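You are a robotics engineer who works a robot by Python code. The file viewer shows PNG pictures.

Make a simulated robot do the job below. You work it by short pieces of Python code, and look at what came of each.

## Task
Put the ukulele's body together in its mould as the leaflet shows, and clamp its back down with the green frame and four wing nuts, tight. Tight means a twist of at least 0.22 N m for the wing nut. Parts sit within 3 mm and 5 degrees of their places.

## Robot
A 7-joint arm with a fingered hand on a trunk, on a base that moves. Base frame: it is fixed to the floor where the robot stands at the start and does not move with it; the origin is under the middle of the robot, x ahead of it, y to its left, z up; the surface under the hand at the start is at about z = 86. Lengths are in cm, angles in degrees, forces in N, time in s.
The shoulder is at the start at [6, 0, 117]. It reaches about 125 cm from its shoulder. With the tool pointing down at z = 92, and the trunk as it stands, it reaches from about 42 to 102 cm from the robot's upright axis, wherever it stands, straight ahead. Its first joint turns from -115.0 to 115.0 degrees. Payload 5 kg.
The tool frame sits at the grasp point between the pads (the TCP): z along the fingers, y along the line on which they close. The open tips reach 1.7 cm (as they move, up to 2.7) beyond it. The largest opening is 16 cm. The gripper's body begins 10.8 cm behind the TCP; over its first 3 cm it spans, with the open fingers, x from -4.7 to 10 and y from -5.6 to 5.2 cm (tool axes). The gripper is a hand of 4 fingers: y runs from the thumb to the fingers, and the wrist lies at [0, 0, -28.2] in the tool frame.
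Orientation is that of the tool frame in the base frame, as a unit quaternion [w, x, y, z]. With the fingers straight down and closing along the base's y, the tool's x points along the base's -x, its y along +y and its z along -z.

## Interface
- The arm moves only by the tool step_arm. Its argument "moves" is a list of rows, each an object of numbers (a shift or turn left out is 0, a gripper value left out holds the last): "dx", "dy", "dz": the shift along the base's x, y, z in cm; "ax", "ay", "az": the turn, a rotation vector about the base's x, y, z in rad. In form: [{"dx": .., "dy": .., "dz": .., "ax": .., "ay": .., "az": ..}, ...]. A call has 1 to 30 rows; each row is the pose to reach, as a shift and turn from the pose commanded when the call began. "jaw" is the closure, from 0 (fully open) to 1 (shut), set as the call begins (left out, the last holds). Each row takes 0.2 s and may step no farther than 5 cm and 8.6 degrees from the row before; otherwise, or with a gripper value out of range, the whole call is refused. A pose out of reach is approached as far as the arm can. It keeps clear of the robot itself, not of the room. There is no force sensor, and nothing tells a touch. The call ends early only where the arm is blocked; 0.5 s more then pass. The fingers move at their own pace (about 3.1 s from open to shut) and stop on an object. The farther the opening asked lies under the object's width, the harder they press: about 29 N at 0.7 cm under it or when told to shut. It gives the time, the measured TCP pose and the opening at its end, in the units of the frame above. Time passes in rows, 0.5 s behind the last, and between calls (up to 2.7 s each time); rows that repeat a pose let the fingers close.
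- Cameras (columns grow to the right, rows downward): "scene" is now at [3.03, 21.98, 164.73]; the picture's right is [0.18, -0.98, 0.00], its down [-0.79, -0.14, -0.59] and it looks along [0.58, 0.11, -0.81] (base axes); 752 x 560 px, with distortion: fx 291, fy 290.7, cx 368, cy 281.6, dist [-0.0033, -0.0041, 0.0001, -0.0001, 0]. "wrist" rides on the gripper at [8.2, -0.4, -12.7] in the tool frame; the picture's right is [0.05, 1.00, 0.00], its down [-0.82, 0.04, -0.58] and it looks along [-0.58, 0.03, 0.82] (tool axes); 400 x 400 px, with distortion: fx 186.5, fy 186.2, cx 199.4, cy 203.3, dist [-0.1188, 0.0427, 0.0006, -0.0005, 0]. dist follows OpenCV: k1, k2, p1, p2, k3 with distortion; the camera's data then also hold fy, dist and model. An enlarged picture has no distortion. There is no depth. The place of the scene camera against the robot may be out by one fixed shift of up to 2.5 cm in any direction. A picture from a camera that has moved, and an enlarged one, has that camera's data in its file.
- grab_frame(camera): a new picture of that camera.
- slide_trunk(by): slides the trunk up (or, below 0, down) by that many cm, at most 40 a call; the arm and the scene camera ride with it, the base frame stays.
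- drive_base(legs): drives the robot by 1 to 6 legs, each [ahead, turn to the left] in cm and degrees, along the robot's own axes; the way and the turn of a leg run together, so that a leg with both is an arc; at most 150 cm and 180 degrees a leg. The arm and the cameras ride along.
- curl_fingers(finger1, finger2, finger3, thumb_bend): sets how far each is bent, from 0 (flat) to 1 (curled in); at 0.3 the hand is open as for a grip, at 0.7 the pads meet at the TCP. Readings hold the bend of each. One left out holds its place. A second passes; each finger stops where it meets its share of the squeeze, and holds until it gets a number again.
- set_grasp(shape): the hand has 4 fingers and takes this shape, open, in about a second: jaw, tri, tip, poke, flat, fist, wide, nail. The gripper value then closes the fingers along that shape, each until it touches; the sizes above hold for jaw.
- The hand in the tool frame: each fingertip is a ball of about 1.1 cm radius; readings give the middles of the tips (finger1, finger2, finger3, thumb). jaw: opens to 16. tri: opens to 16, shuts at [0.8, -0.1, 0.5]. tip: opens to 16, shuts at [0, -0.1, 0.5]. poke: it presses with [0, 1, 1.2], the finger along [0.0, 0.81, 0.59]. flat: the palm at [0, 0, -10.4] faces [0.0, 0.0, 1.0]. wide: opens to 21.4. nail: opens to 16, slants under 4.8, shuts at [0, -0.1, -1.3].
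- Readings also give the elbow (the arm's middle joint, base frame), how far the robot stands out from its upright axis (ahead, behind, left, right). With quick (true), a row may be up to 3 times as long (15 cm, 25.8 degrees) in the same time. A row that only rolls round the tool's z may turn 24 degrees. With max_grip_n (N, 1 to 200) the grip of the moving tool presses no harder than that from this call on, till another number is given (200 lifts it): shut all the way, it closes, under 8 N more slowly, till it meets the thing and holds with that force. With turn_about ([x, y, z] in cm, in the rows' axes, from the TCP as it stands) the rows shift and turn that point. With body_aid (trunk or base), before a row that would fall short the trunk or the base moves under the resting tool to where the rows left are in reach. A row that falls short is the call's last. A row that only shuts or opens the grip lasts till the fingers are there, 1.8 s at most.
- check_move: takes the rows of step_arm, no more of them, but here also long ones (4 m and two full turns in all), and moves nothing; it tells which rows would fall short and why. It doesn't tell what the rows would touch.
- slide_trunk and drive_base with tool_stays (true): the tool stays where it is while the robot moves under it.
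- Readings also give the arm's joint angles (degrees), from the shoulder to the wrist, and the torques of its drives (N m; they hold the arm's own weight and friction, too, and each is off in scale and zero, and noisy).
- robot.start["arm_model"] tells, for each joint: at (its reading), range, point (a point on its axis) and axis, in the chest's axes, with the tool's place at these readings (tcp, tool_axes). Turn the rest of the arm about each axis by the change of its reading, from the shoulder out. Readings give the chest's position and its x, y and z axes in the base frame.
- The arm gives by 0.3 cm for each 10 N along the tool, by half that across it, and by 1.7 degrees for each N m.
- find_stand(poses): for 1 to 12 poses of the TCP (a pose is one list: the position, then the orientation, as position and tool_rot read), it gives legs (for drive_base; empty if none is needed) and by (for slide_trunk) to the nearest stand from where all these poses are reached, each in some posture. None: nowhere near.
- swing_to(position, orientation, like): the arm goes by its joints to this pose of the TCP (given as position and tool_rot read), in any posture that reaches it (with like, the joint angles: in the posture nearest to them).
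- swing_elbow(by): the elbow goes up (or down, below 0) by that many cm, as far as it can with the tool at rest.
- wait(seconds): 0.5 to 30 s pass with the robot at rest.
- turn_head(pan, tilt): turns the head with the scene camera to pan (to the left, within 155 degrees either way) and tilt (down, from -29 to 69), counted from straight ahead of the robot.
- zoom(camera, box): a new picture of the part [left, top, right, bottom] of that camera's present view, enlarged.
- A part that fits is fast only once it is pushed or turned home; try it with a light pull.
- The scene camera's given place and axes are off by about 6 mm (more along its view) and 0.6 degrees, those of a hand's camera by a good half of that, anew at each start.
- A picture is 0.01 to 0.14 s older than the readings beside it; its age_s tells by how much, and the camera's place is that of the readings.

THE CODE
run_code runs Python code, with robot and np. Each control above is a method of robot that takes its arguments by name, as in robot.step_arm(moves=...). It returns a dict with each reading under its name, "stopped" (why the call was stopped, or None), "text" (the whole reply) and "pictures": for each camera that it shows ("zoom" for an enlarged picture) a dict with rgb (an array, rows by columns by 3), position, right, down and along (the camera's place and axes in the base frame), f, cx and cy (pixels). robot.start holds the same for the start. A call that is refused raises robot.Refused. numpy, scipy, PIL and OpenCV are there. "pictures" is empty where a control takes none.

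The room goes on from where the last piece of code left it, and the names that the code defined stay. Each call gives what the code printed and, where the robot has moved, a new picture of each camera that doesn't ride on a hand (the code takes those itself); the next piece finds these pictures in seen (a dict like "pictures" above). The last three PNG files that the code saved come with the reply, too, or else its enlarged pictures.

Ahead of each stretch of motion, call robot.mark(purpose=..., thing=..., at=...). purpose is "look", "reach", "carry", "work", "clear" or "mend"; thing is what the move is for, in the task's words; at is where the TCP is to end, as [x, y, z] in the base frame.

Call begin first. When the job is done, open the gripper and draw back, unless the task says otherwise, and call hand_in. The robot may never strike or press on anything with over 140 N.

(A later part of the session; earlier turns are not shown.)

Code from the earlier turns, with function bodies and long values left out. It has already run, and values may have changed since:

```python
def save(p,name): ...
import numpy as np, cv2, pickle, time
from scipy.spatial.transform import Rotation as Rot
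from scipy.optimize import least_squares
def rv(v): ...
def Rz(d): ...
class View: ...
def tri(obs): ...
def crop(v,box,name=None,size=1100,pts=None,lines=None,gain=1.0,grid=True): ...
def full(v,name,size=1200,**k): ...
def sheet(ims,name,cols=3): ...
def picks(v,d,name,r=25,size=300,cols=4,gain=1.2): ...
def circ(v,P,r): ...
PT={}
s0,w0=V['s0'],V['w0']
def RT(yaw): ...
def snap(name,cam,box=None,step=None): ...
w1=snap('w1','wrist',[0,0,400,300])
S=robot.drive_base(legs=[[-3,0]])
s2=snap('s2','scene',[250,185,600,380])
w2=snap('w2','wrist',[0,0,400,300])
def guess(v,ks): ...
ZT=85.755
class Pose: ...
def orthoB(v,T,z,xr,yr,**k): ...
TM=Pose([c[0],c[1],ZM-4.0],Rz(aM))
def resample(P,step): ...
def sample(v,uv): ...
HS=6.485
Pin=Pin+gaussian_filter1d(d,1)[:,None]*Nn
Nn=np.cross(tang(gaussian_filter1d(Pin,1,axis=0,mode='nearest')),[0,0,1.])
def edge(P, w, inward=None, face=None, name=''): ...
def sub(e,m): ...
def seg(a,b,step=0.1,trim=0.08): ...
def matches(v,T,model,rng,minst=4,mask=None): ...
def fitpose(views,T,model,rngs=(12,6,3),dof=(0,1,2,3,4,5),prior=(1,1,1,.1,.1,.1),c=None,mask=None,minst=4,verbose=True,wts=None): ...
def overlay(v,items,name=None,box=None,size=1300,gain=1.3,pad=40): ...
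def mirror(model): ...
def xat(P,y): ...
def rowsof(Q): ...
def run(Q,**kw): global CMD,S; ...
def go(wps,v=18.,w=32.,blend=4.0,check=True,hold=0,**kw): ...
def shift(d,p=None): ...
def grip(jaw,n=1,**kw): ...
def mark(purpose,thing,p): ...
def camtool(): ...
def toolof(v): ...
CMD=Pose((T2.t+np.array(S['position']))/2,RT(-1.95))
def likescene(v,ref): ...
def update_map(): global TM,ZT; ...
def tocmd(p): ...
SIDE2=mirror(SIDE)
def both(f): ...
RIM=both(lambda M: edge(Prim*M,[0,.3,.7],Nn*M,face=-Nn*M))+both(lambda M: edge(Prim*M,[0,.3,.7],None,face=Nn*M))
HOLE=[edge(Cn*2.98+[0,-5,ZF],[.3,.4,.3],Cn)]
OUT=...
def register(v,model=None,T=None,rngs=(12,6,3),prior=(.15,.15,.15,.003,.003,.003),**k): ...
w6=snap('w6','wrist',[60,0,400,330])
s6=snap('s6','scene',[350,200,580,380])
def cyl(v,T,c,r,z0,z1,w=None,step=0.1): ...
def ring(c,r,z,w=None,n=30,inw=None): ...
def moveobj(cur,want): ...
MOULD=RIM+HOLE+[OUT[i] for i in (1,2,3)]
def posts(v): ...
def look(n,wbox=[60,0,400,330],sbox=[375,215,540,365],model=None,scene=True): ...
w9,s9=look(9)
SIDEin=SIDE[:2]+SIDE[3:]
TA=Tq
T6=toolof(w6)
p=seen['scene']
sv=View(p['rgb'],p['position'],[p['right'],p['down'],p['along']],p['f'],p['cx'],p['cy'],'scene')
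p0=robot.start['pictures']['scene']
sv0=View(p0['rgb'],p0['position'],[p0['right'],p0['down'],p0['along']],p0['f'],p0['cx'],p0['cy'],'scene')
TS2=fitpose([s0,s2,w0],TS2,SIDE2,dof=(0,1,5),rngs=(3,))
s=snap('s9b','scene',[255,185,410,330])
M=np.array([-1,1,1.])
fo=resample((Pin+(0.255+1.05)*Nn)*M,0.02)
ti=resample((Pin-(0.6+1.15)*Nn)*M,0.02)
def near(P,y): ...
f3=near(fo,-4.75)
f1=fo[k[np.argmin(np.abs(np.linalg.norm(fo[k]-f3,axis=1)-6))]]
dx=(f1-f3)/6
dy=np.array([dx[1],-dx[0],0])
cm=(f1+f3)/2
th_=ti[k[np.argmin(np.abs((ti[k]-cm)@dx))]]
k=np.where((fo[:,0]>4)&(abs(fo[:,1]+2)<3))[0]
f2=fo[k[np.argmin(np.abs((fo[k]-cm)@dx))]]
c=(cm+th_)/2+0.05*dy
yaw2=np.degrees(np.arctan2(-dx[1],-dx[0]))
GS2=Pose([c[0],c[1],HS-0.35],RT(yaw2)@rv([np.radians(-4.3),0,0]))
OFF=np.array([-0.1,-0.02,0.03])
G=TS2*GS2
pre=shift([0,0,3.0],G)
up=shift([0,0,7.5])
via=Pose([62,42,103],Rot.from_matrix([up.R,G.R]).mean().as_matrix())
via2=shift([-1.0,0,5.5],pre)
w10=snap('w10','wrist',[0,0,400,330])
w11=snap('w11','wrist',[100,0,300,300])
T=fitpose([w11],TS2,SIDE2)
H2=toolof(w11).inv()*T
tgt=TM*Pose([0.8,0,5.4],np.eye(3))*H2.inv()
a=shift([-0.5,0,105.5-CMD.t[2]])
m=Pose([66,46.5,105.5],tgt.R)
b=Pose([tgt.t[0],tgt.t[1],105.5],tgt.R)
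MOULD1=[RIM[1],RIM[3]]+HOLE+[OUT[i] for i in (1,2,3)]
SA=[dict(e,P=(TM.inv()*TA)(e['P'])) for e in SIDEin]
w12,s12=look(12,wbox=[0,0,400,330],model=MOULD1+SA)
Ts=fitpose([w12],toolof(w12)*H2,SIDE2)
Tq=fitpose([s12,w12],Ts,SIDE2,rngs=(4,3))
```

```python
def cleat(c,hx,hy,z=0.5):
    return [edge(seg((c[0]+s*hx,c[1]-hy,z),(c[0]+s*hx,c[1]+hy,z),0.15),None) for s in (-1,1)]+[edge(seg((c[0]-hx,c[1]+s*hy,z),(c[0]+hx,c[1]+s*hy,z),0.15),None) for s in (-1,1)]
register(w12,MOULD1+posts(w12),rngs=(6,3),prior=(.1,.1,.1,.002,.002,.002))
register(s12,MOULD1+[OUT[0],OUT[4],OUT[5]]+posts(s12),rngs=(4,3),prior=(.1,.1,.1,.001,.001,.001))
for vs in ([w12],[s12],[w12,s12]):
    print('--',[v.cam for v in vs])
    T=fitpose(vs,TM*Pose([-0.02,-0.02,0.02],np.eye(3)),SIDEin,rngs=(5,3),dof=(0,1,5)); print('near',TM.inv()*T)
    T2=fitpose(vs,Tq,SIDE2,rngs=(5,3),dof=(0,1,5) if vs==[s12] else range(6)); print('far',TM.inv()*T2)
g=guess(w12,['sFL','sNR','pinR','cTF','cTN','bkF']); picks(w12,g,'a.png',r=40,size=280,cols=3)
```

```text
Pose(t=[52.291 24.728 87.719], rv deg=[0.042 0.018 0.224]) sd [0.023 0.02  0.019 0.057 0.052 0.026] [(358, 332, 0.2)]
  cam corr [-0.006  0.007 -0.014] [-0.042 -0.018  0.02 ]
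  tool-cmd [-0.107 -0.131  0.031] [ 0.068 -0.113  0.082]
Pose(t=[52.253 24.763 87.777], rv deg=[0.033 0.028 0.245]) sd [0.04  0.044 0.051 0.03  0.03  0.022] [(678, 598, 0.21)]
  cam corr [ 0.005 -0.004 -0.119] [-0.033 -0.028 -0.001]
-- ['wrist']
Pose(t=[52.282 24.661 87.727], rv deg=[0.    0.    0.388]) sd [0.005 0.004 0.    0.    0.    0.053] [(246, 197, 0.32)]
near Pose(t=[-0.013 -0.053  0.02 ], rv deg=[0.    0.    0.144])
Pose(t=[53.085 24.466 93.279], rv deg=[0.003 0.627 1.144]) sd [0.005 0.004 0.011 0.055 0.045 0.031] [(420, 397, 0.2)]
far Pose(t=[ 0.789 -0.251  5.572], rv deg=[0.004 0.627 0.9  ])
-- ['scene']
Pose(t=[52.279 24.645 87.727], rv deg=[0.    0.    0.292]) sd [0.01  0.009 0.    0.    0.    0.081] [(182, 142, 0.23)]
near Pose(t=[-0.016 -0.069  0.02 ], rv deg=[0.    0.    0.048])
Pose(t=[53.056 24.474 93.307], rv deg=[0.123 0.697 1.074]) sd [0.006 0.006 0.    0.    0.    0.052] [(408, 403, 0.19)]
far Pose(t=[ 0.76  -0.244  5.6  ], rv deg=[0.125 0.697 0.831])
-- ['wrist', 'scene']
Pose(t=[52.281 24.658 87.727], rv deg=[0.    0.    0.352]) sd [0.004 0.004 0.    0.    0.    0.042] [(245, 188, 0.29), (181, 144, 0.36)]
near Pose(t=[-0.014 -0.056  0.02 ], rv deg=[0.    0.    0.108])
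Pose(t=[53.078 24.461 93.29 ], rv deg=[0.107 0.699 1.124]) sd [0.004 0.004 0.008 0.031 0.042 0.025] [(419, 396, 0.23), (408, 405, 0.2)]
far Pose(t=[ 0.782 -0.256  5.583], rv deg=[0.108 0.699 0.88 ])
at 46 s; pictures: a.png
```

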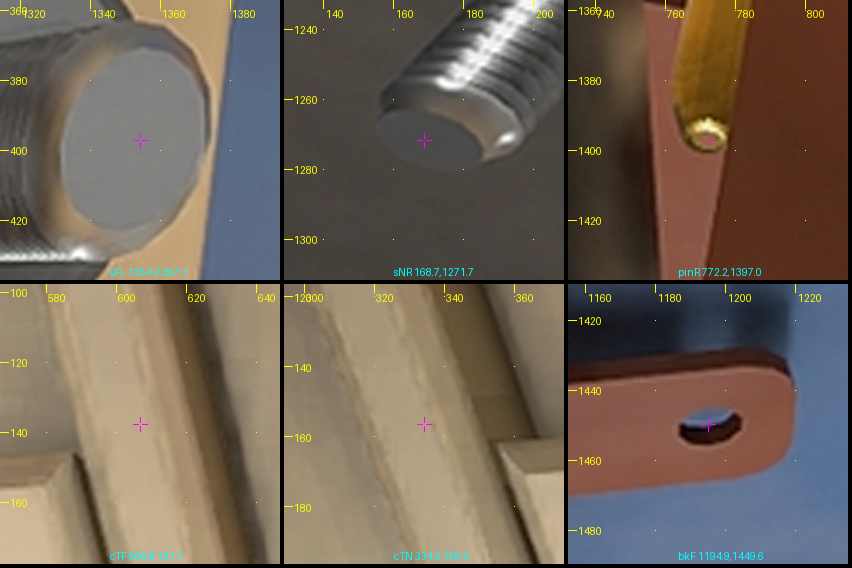

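```python
want=TM*Pose([0.02,0,4.4],Rz(0.03))
go([moveobj(T2,want)],v=2.5,w=4,hold=1)
def look(n,wbox=[0,0,400,330],sbox=[375,215,540,365],model=None,scene=True):
    w=snap('w%d'%n,'wrist',wbox); 
    t=toolof(w); tt=Pose(CMD.t+OFF,CMD.R); C=Pose((t.t+2*tt.t)/3,Rot.from_matrix([t.R,tt.R]).mean().as_matrix())*camtool(); w.pos=C.t; w.R=C.R.T
    register(w,(model or MOULD)+posts(w),rngs=(10,5,3),prior=(.1,.1,.1,.002,.002,.002))
    if not scene: return w
    s=snap('s%d'%n,'scene',sbox); likescene(s,s6); register(s,(model or MOULD)+[OUT[0],OUT[4],OUT[5]]+posts(s),rngs=(6,4,3),prior=(.1,.1,.1,.001,.001,.001))
    return w,s
w13,s13=look(13,model=MOULD1)
def two(w,s,TA,TB,mb):
  for vs in ([w],[s],[w,s]):
    print('--',[v.cam for v in vs])
    T=fitpose(vs,TA,SIDEin,rngs=(6,3),dof=(0,1,5),verbose=False); print('near',TM.inv()*T)
    T2=fitpose(vs,TB,mb,rngs=(10,5,3),dof=(0,1,5) if vs==[s] else range(6),verbose=vs==[w,s]); print('far',TM.inv()*T2); TB=T2
  return T,T2
TA,TB=two(w13,s13,T,want,SIDE2)
overlay(w13,[(TB,SIDE2),(TM,MOULD1+posts(w13)),(TA,SIDEin)],'a.png',size=1400)
```

```text
t 47.0 rows 6 cmd [60.461 23.391 98.215] read-cmd [-0.071  0.009  0.035] [-0.045  0.163 -0.074] gap 1.05 q [18.9, 27.8, -9.8, 113.1, 10.8, 35.7, -30.7] 
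Pose(t=[52.328 24.712 87.706], rv deg=[ 0.07  -0.004  0.288]) sd [0.03  0.02  0.021 0.06  0.06  0.031] [(227, 199, 0.26)]
  cam corr [-0.026  0.025 -0.008] [-0.07   0.004 -0.044]
  tool-cmd [-0.085 -0.058  0.012] [-0.122  0.086 -0.091]
Pose(t=[52.254 24.764 87.928], rv deg=[-0.006 -0.011  0.26 ]) sd [0.042 0.045 0.052 0.031 0.031 0.022] [(593, 501, 0.28)]
  cam corr [ 0.068 -0.045 -0.207] [ 0.006  0.011 -0.016]
-- ['wrist']
near Pose(t=[-0.021 -0.059  0.02 ], rv deg=[0. 0. 0.])
far Pose(t=[0.045 0.061 4.376], rv deg=[-0.334 -0.029 -0.006])
-- ['scene']
near Pose(t=[-0.025 -0.069  0.02 ], rv deg=[0.    0.    0.007])
far Pose(t=[0.024 0.043 4.376], rv deg=[-0.334 -0.029 -0.14 ])
-- ['wrist', 'scene']
near Pose(t=[-0.023 -0.06   0.02 ], rv deg=[0.    0.    0.008])
Pose(t=[52.331 24.766 92.093], rv deg=[-0.206  0.051  0.23 ]) sd [0.004 0.005 0.009 0.034 0.042 0.025] [(420, 398, 0.28), (453, 423, 0.26)]
far Pose(t=[0.037 0.052 4.386], rv deg=[-0.206  0.051 -0.013])
at 47 s; pictures: scene, a.png
```

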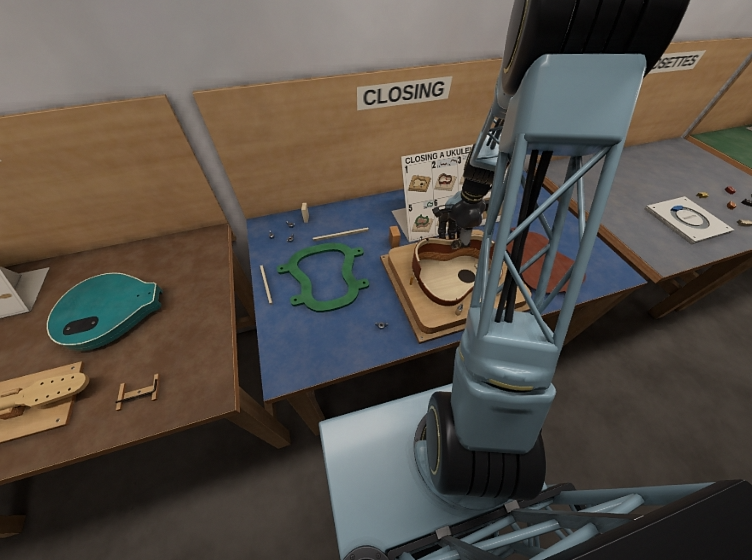

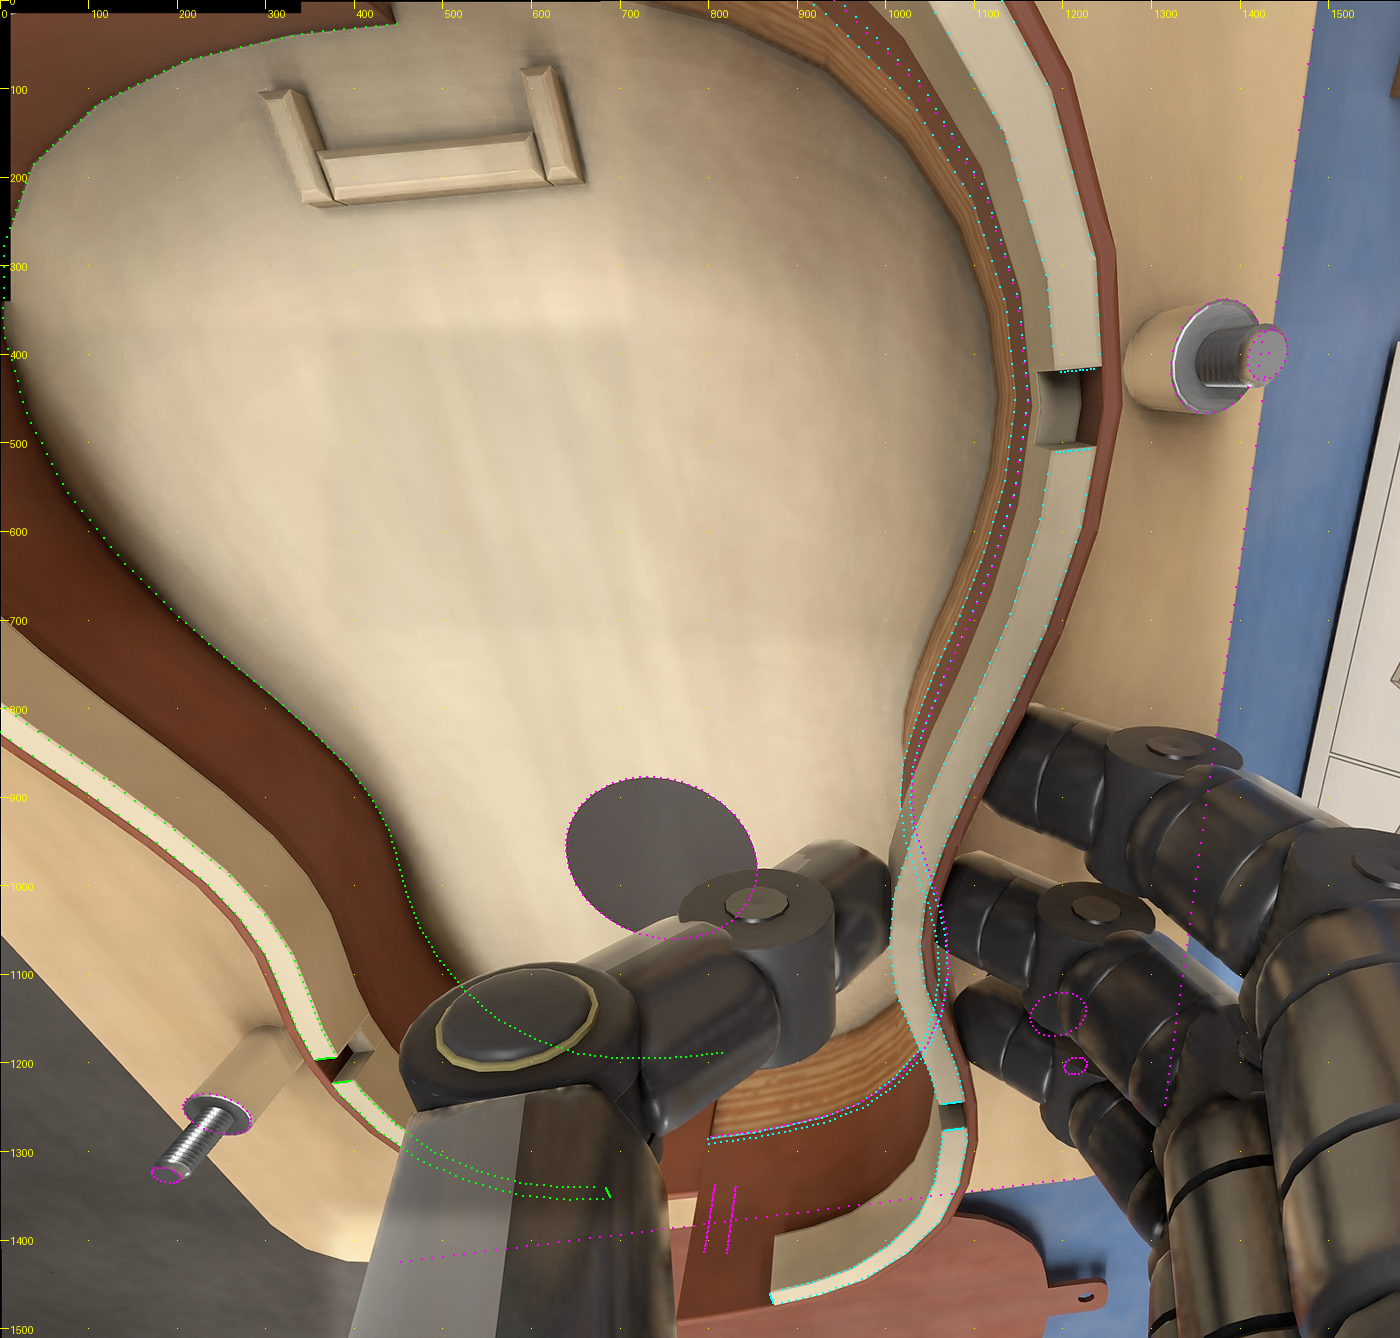

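```python
a=moveobj(TB,TM*Pose([0.0,-0.02,4.25],np.eye(3))); a.blend=0.05
b=moveobj(TB,TM*Pose([0.0,-0.02,3.2],np.eye(3)))
go([a,b],v=1.6,w=4,hold=1)
w14,s14=look(14,model=MOULD1)
SIDE2in=SIDE2[:2]+SIDE2[3:]
TA,TB=two(w14,s14,TA,TM*Pose([0.0,-0.02,3.2],np.eye(3)),SIDE2in)
```

```text
t 48.7 rows 8 cmd [60.419 23.298 97.031] read-cmd [-0.069  0.002  0.029] [ 0.148  0.107 -0.07 ] gap 1.05 q [19.9, 28.7, -9.1, 113.3, 11.6, 34.7, -31.7] 
Pose(t=[52.276 24.761 87.665], rv deg=[ 0.008 -0.028  0.339]) sd [0.025 0.017 0.019 0.055 0.052 0.029] [(219, 180, 0.25)]
  cam corr [ 0.041 -0.056  0.038] [-0.008  0.028 -0.095]
  tool-cmd [-0.09  -0.088  0.089] [ 0.083  0.105 -0.153]
Pose(t=[52.258 24.761 87.931], rv deg=[-0.01  -0.015  0.257]) sd [0.04  0.044 0.052 0.031 0.031 0.022] [(643, 542, 0.31)]
  cam corr [ 0.067 -0.049 -0.205] [ 0.01   0.015 -0.013]
-- ['wrist']
near Pose(t=[-0.056 -0.057  0.02 ], rv deg=[ 0.     0.    -0.125])
far Pose(t=[-0.001 -0.02   3.263], rv deg=[ 0.009 -0.053 -0.04 ])
-- ['scene']
near Pose(t=[-0.071 -0.056  0.02 ], rv deg=[ 0.     0.    -0.053])
far Pose(t=[-0.023 -0.053  3.263], rv deg=[ 0.009 -0.053 -0.226])
-- ['wrist', 'scene']
near Pose(t=[-0.062 -0.056  0.02 ], rv deg=[ 0.     0.    -0.067])
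Pose(t=[52.289 24.684 90.977], rv deg=[ 0.174 -0.028  0.218]) sd [0.004 0.004 0.009 0.038 0.042 0.026] [(417, 393, 0.25), (377, 350, 0.38)]
far Pose(t=[-0.006 -0.03   3.27 ], rv deg=[ 0.174 -0.028 -0.026])
at 49 s; pictures: scene, 563_zoom.png, 564_zoom.png, 565_zoom.png
```

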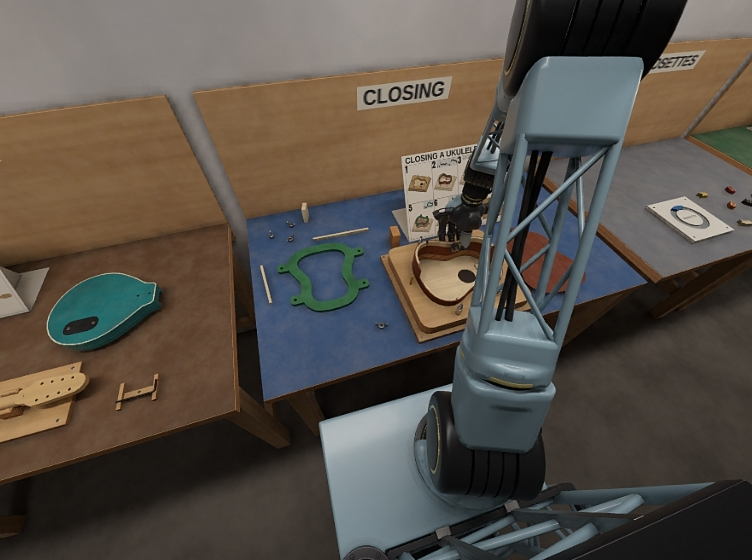

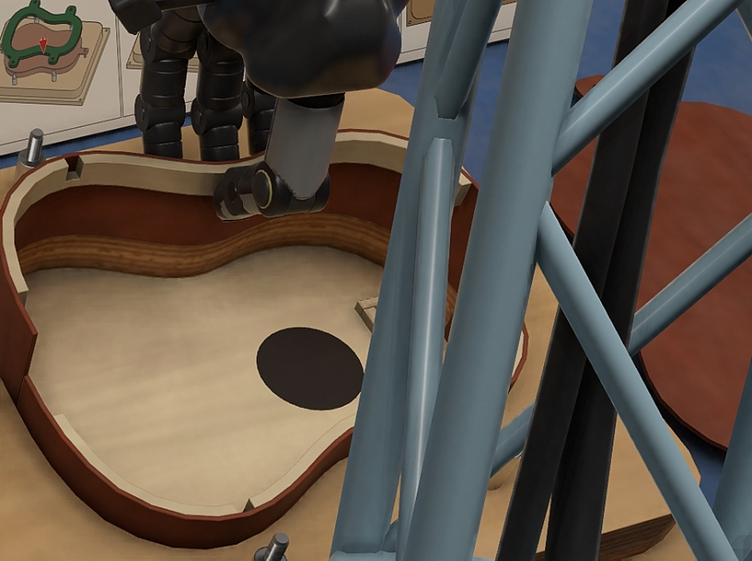

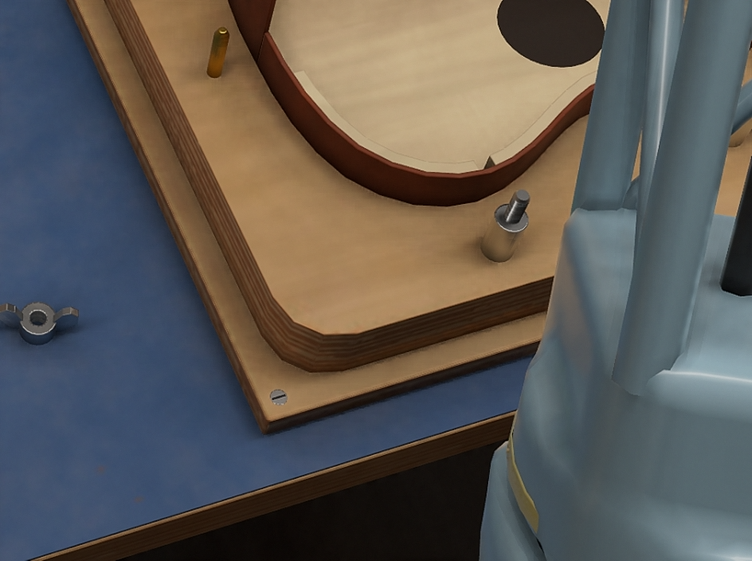

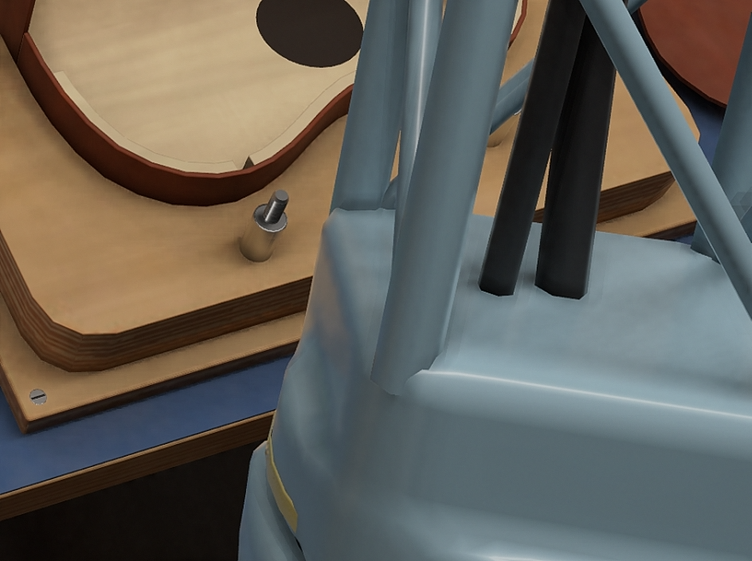

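```python
a=moveobj(TB,TM*Pose([0.02,-0.04,0.8],np.eye(3))); b=moveobj(TB,TM*Pose([0.07,-0.04,-0.03],np.eye(3)))
go([a,b],v=3.5,w=4,blend=0.4,hold=1)
w15=look(15,model=MOULD1,scene=False)
TB=fitpose([w15],TM*Pose([0.05,-0.04,0.02],np.eye(3)),SIDE2in); print('far',TM.inv()*TB)
assert (TM.inv()*TB).t[2]<0.15
mark('clear','far side of the body',shift([0,0,10]))
grip(0.85)
w16,s16=look(16,model=MOULD1)
TA,TB=two(w16,s16,TA,TB,SIDE2in)
overlay(w16,[(TB,SIDE2),(TM,MOULD1+posts(w16)),(TA,SIDEin)],'a.png',size=1200)
# leaflet geometry
p0=robot.zoom(camera='scene',box=[380,120,505,213])['pictures']['zoom']; save(p0,'b.png')
crop(s0,[1350,0,1500,100],'c.png',size=600)
```

```text
t 50.6 rows 9 cmd [60.498 23.31  93.731] read-cmd [-0.018 -0.07   0.069] [ 0.246  0.165 -0.1  ] gap 1.05 q [20.5, 31.5, -8.2, 113.8, 12.4, 31.3, -32.4] 
Pose(t=[52.304 24.627 87.634], rv deg=[-0.129 -0.054  0.36 ]) sd [0.018 0.011 0.014 0.041 0.039 0.027] [(272, 220, 0.3)]
  cam corr [0.024 0.029 0.082] [ 0.129  0.055 -0.116]
  tool-cmd [-0.086 -0.022  0.139] [ 0.239  0.078 -0.148]
Pose(t=[52.377 24.752 87.707], rv deg=[-0.187 -0.093  0.214]) sd [0.005 0.004 0.011 0.053 0.045 0.031] [(416, 387, 0.21)]
far Pose(t=[ 0.082  0.038 -0.   ], rv deg=[-0.188 -0.092 -0.03 ])
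t 52.0 rows 1 cmd [60.498 23.31  93.731] read-cmd [-0.078  0.11   0.029] [ 0.322  0.08  -0.096] gap 2.48 q [20.6, 31.6, -8.1, 113.8, 12.5, 31.3, -32.5] 
tips [[3.06, 2.31, 0.74], [0.0, 2.22, 0.64], [-2.96, 2.33, 0.65], [0.04, -2.53, 0.46]] bend [0.64, 0.64, 0.64, 0.63]
Pose(t=[52.294 24.68  87.693], rv deg=[-0.088 -0.032  0.346]) sd [0.016 0.01  0.013 0.039 0.036 0.026] [(276, 226, 0.32)]
  cam corr [ 0.024 -0.008  0.021] [ 0.088  0.032 -0.102]
  tool-cmd [-0.065 -0.016  0.032] [ 0.286  0.098 -0.166]
Pose(t=[52.249 24.76  87.933], rv deg=[-0.     0.001  0.229]) sd [0.041 0.044 0.053 0.031 0.031 0.021] [(646, 525, 0.28)]
  cam corr [ 0.033 -0.059 -0.227] [ 0.    -0.001  0.015]
-- ['wrist']
near Pose(t=[-0.068 -0.035  0.02 ], rv deg=[ 0.     0.    -0.173])
far Pose(t=[ 0.063  0.052 -0.007], rv deg=[-0.202 -0.116 -0.07 ])
-- ['scene']
near Pose(t=[-0.069 -0.037  0.02 ], rv deg=[ 0.    0.   -0.06])
far Pose(t=[ 0.051  0.021 -0.007], rv deg=[-0.202 -0.116 -0.239])
-- ['wrist', 'scene']
near Pose(t=[-0.07  -0.033  0.02 ], rv deg=[ 0.     0.    -0.129])
Pose(t=[52.354 24.755 87.707], rv deg=[-0.053 -0.116  0.191]) sd [0.004 0.004 0.009 0.034 0.04  0.025] [(416, 392, 0.22), (403, 390, 0.19)]
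far Pose(t=[ 0.06   0.041 -0.   ], rv deg=[-0.053 -0.116 -0.053])
at 52 s; pictures: scene, a.png, b.png, c.png
```

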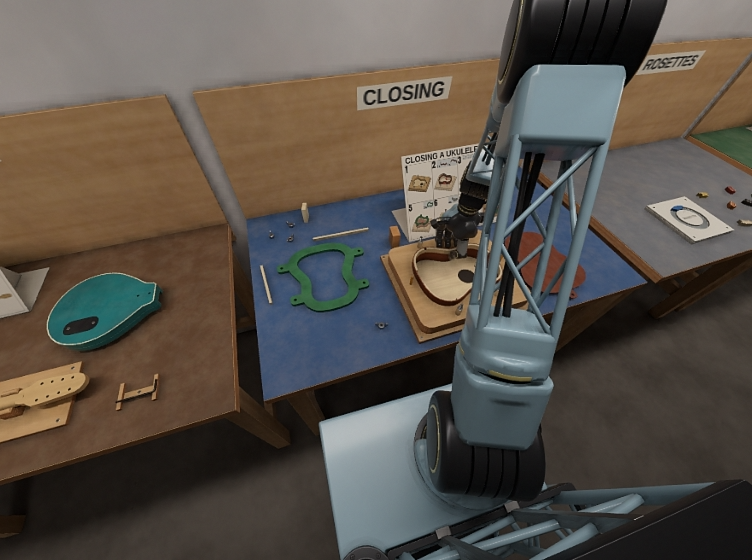

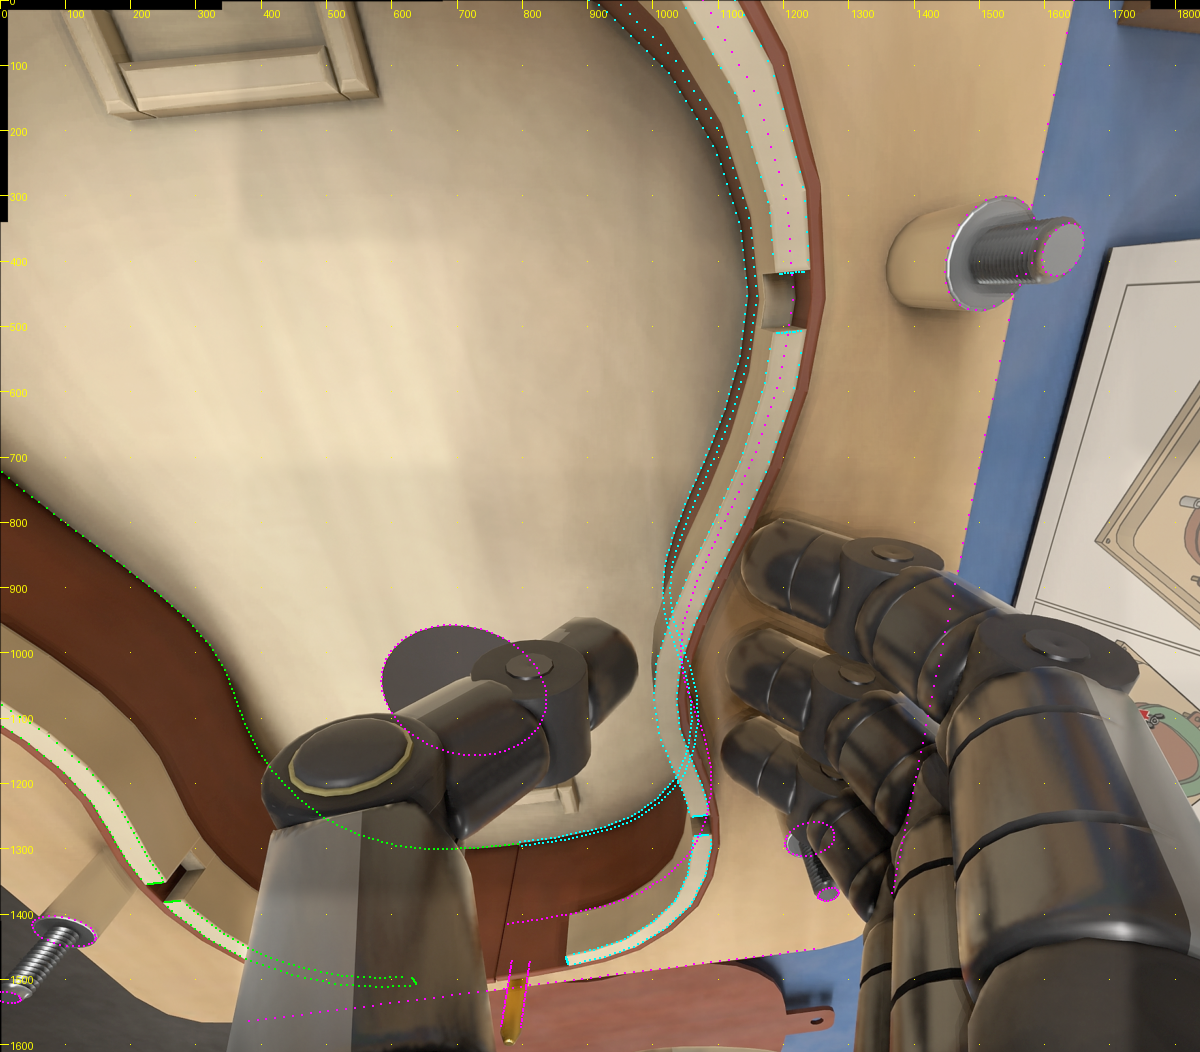

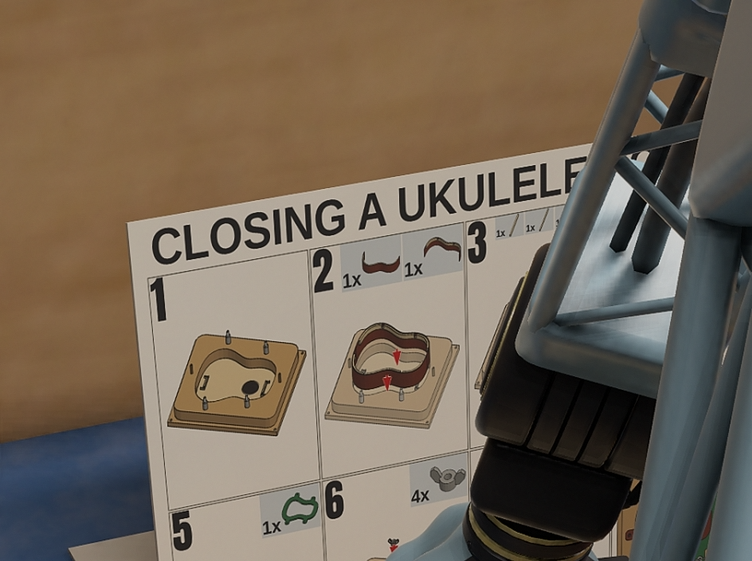

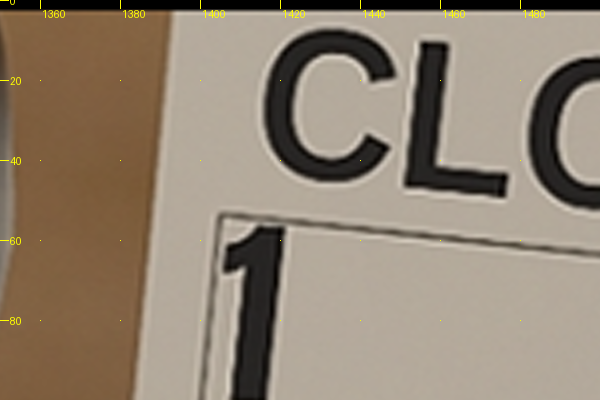

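```python
lv=View(p0['rgb'],p0['position'],[p0['right'],p0['down'],p0['along']],p0['f'],p0['cx'],p0['cy'],'scene'); lv.pos=s16.pos; lv.R=s16.R
Pc,e=tri([(s0,(1405,53.5)),(lv,(149,277))]); print('panel corner',Pc,e,PT['leaf'])
def boxmodel(hx,hy,h,step=0.1,bottom=True,vert=True,w=None):
    m=[]; c=[(hx,hy),(-hx,hy),(-hx,-hy),(hx,-hy)]; nr=[(0,1,0),(-1,0,0),(0,-1,0),(1,0,0)]
    for i in range(4):
        a,b=c[i],c[(i+1)%4]; n=np.array(nr[i],float)
        m.append(edge(seg(a+(h,),b+(h,),step),w,None,name='top'))
        if bottom: m.append(edge(seg(a+(0,),b+(0,),step),w,None,face=n,name='bot'))
        if vert:
            n2=np.array(nr[i-1],float)
            m.append(edge(seg(a+(0,),a+(h,),step*2),w,None,face=n,name='v')); m.append(edge(seg(a+(0,),a+(h,),step*2),w,None,face=n2,name='v'))
    return m
def fitbox(views,T,dims,rngs=(5,3,2.5)):
    x=np.array(list(dims)+[0,0,0.]); x0=x.copy()
    def mk(x): return Pose(T.t+[x[3],x[4],0],Rz(x[5])@T.R)
    for rng in rngs:
        Mm=[matches(v,mk(x),boxmodel(*x[:3]),rng) for v in views]; d0=x[:3].copy()
        def res(y): return np.concatenate([((v.proj(mk(y)(m[0]*y[:3]/d0))-m[1])*m[2]).sum(1) for v,m in zip(views,Mm)]+[(y-x0)*0.5])
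        S_=least_squares(res,x,loss='cauchy',f_scale=0.5); x=S_.x
    print('dims',2*x[0],2*x[1],x[2],mk(x),np.median(abs(S_.fun))); return mk(x),x[:3]
c=(PT['nb1']+PT['nb3'])/2; TNB,DNB=fitbox([s0,w0,s6],Pose([c[0],c[1],ZT],Rz(-7.15)),(2.48,1.4,6.48))
c=(PT['tb1']+PT['tb3'])/2; TTB,DTB=fitbox([s0,s2,w1,w2],Pose([c[0],c[1],ZT],Rz(-16.3)),(2.1,0.75,6.48))
c=(PT['br2']+PT['lb1'])/2; d=PT['lb1']-PT['br']; TLB,DLB=fitbox([s0,s2,w0,w1,w2],Pose([c[0],c[1],ZT],Rz(np.degrees(np.arctan2(d[1],d[0])))),(10.83,0.4,1.17))
d=PT['sb2']-PT['sb1']; a=np.degrees(np.arctan2(d[1],d[0])); c=(PT['sb1']+PT['sb2'])/2+Rz(a)@[0,-0.4,0]; TSB,DSB=fitbox([s0,s2,w1,w2],Pose([c[0],c[1],ZT],Rz(a)),(8.4,0.4,1.17))
print('notch spans',[2*xat(Pin,y) for y in (6.16,6.56,6.96,-6.21,-6.61,-7.01)])
sheet([orthoB(w12,TM,0.5,[-3.5,3.5],[10,14],size=800),orthoB(w0,TM,0.5,[-3.5,3.5],[-14,-9],size=800)],'a.png',2)
```

```text
panel corner [ 87.303  30.808 109.926] [0.015002641610030348, 0.015002641610059039] [74.095 31.667 86.431]
dims 4.982345905245494 2.805363872074163 6.468345044054301 Pose(t=[75.576 37.295 85.901], rv deg=[ 0.     0.    -7.107]) 0.09138456997238184
dims 4.174849956210087 1.5027675443635156 6.4634655344945005 Pose(t=[98.902 66.327 85.901], rv deg=[  0.      0.    -16.311]) 0.13937865030371913
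dims 21.633307286348476 0.7957982485729371 1.1288316934712659 Pose(t=[85.597 55.219 85.901], rv deg=[ 0.     0.    88.268]) 0.13701143357910622
dims 16.806710383586132 0.7934046569939882 1.1398463398879195 Pose(t=[69.764 85.092 85.901], rv deg=[0.    0.    5.183]) 0.09417073395721531
notch spans [np.float64(-21.67300891621277), np.float64(-21.814284580478482), np.float64(-21.740538498520113), np.float64(-16.806674775820046), np.float64(-16.810997423025366), np.float64(-16.791873175994116)]
at 52 s; pictures: a.png
```

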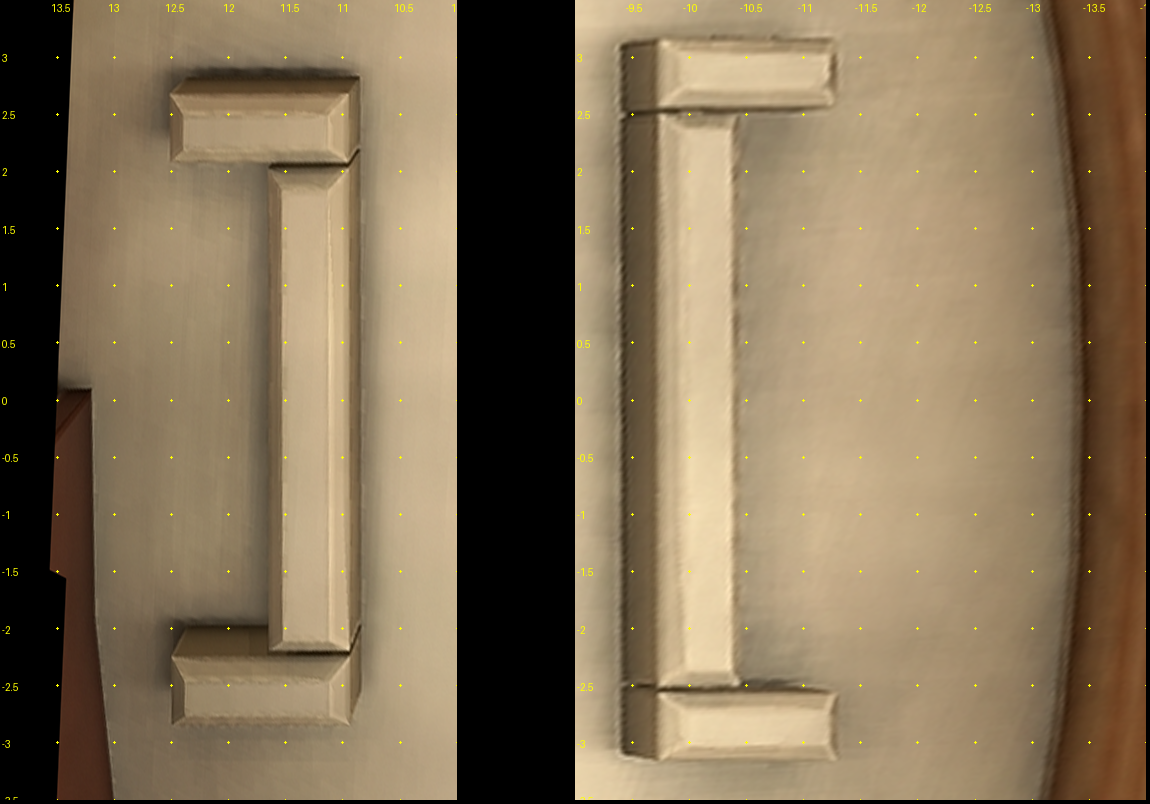

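```python
OFF=np.array([-0.09,-0.03,0.04])
pre=Pose([TNB.t[0],TNB.t[1],101],RT(-7.1))
mark('reach','neck block',[TNB.t[0],TNB.t[1],92.5])
up=shift([0,0,7]); up.blend=3
go([up,tocmd(pre)],v=18,w=38)
S=robot.set_grasp(shape='nail'); print(S['text'])
go([shift([0,0,-4.5])],v=3,jaw=1-3.8/16,hold=2,max_grip_n=8); print(S['text'])
w17=snap('w17','wrist',[0,60,400,330]); s17=snap('s17','scene',[345,160,470,253]); likescene(s17,s6)
full(w17,'a.png',1500,gain=1.5); full(s17,'b.png',1200,gain=1.5)
```

```text
t 55.9 rows 17 cmd [ 75.666  37.325 100.96 ] read-cmd [-0.086 -0.005 -0.03 ] [-0.114  0.007  0.105] gap 2.45 q [18.2, 36.3, 11.2, 93.5, -8.5, 51.1, -88.7] 
t: 56.8
position: [75.56, 37.31, 100.95]
tool_rot: [0.0, 0.061, 0.998, 0.0]
finger_gap: 16.01
shape: nail
bend: [0.04, 0.3, 0.04, 0.31]
fingertips: [[3.02, 12.2, -1.24], [0.03, 8.97, 0.68], [-2.96, 12.16, -1.23], [-0.03, -8.92, 0.61]]
joint angles: [18.2, 36.2, 11.2, 93.5, -8.5, 51.0, -88.7]
joint torques: [-2.21, -39.05, 2.42, -12.94, 0.02, 0.24, 0.25]
elbow: [37.32, 41.54, 154.99]
trunk travel left (down, up): [-52.5, 46.5]
robot x, y, heading: [0.28, 52.64, -1.6]
stands out: [81.5, 31.0, 35.0, 35.0]
chest position: [0.13, 52.61, 116.92]
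chest axes: [[0.9994, -0.0338, -0.0001], [0.0338, 0.9994, 0.0], [0.0001, 0.0, 1.0]]
head pan, tilt: [-15.1, 52.9]
t 59.9 rows 13 cmd [75.666 37.325 96.46 ] read-cmd [-0.096  0.105  0.   ] [-0.    -0.     0.105] gap 3.83 q [17.9, 39.3, 10.7, 94.7, -9.3, 46.9, -88.0] 
t: 59.9
position: [75.57, 37.43, 96.46]
tool_rot: [0.0, 0.061, 0.998, 0.0]
finger_gap: 3.83
shape: nail
bend: [0.03, 0.65, 0.02, 0.5]
fingertips: [[3.02, 12.06, -1.16], [0.06, 2.94, -1.1], [-2.96, 12.48, -1.48], [-0.06, -3.32, -1.47]]
joint angles: [17.9, 39.3, 10.7, 94.7, -9.3, 46.9, -88.0]
joint torques: [-1.27, -40.31, 4.98, -12.08, -0.06, 0.09, 0.23]
elbow: [39.09, 41.39, 153.03]
joints allow a turn about the tool's z of: [310.0, -120.0]
trunk travel left (down, up): [-52.5, 46.5]
robot x, y, heading: [0.28, 52.64, -1.6]
stands out: [81.6, 31.0, 35.0, 35.0]
chest position: [0.13, 52.61, 116.92]
chest axes: [[0.9994, -0.0339, -0.0001], [0.0339, 0.9994, 0.0], [0.0001, 0.0, 1.0]]
head pan, tilt: [-15.1, 52.9]
at 60 s; pictures: scene, a.png, b.png
```

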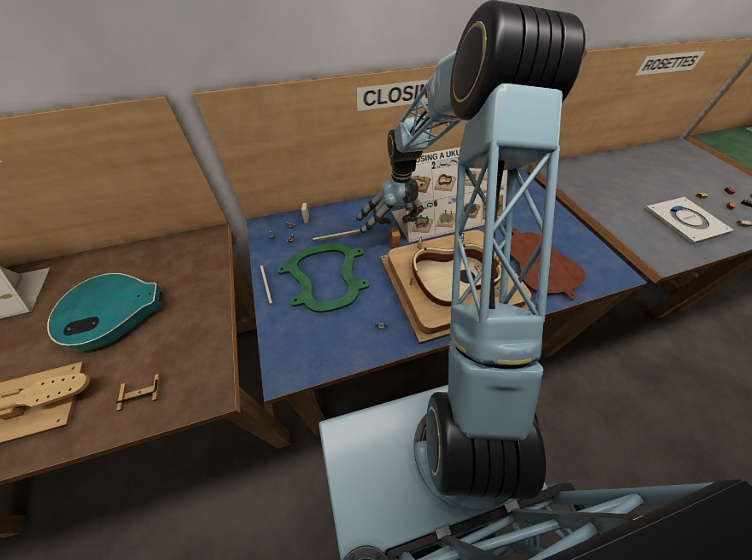

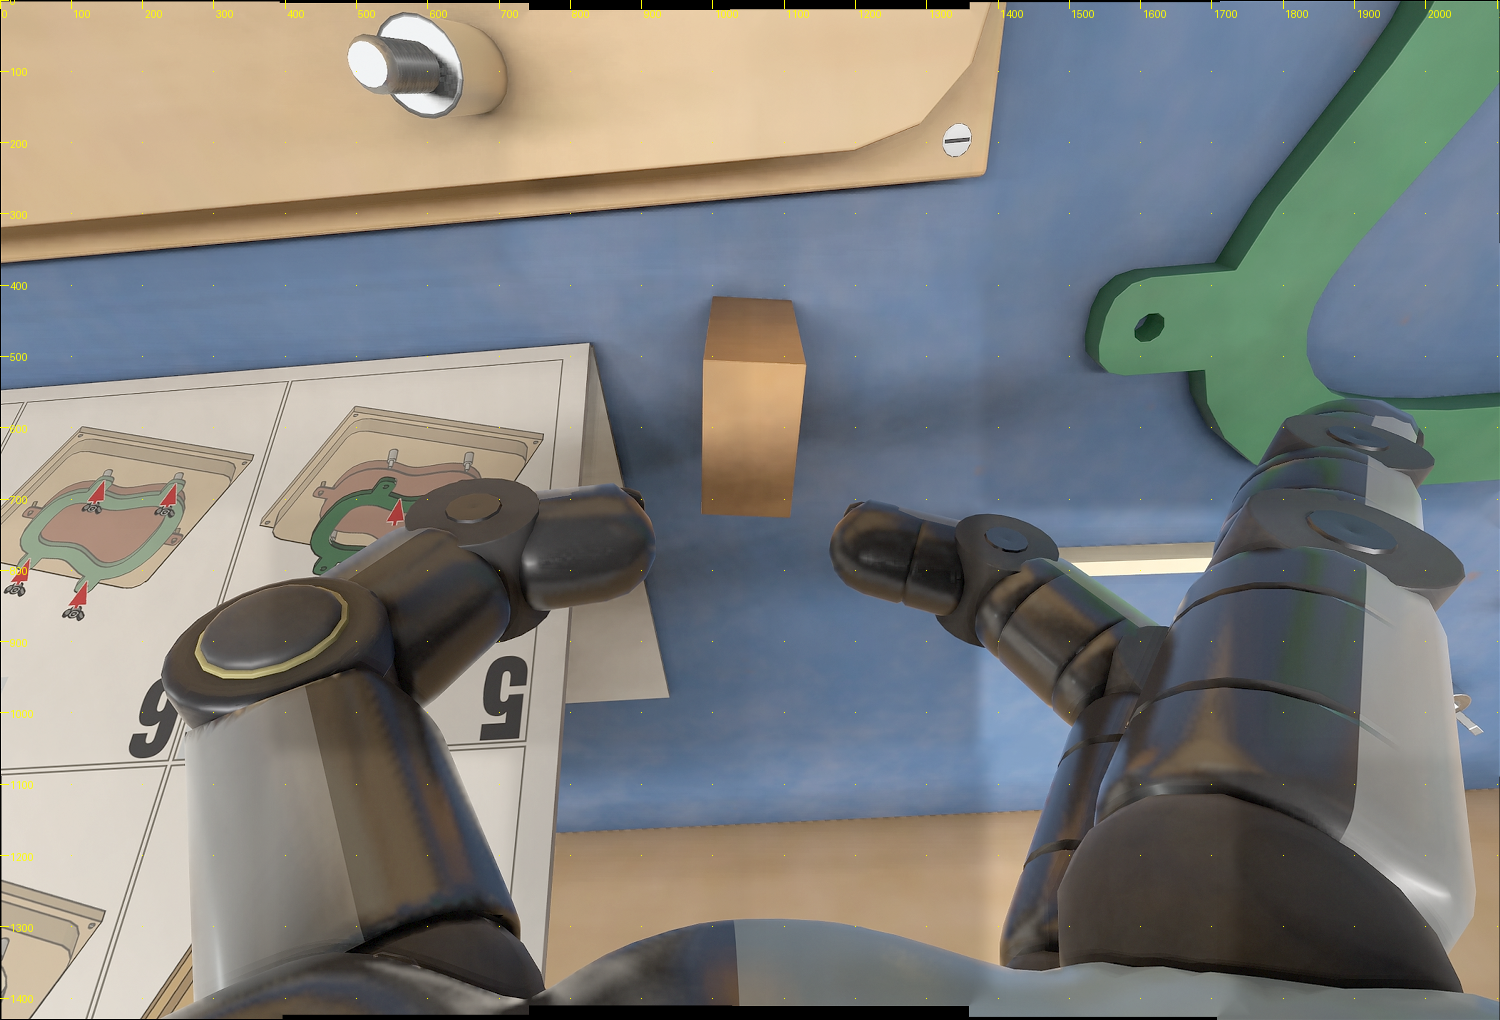

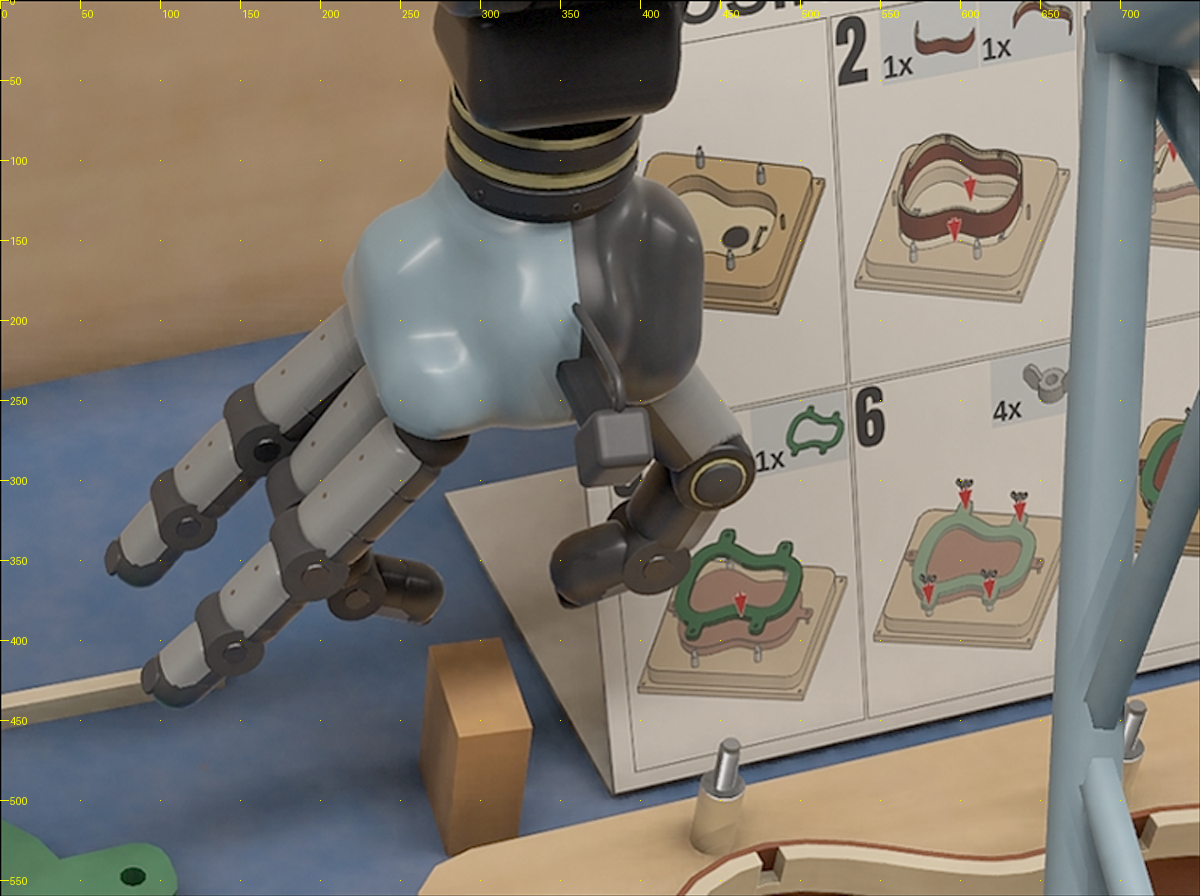

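```python
T17=toolof(w17); ft=T17(np.array(S['fingertips']))
crop(w17,[700,620,1400,920],'a.png',size=1500,gain=2.2,lines=[circ(w17,ft[1],1.1),circ(w17,ft[3],1.25)])
sheet([crop(s17,[190,320,450,420],size=1400,gain=2.2,lines=[circ(s17,ft[1],1.1),circ(s17,ft[3],1.25)]),crop(s17,[50,290,200,450],size=700,gain=2.2,lines=[circ(s17,ft[0],1.1),circ(s17,ft[2],1.1)])],'b.png',1)
T=fitpose([w17],TNB,boxmodel(*DNB),rngs=(8,4,3)); print('block in tool',T17.inv()*T)
```

```text
Pose(t=[75.588 37.254 85.917], rv deg=[ 0.038 -0.076 -6.96 ]) sd [0.012 0.012 0.024 0.115 0.097 0.129] [(245, 245, 0.05)]
block in tool Pose(t=[-0.095  0.05  10.553], rv deg=[  0.185 179.926  -0.06 ])
at 60 s; pictures: a.png, b.png
```

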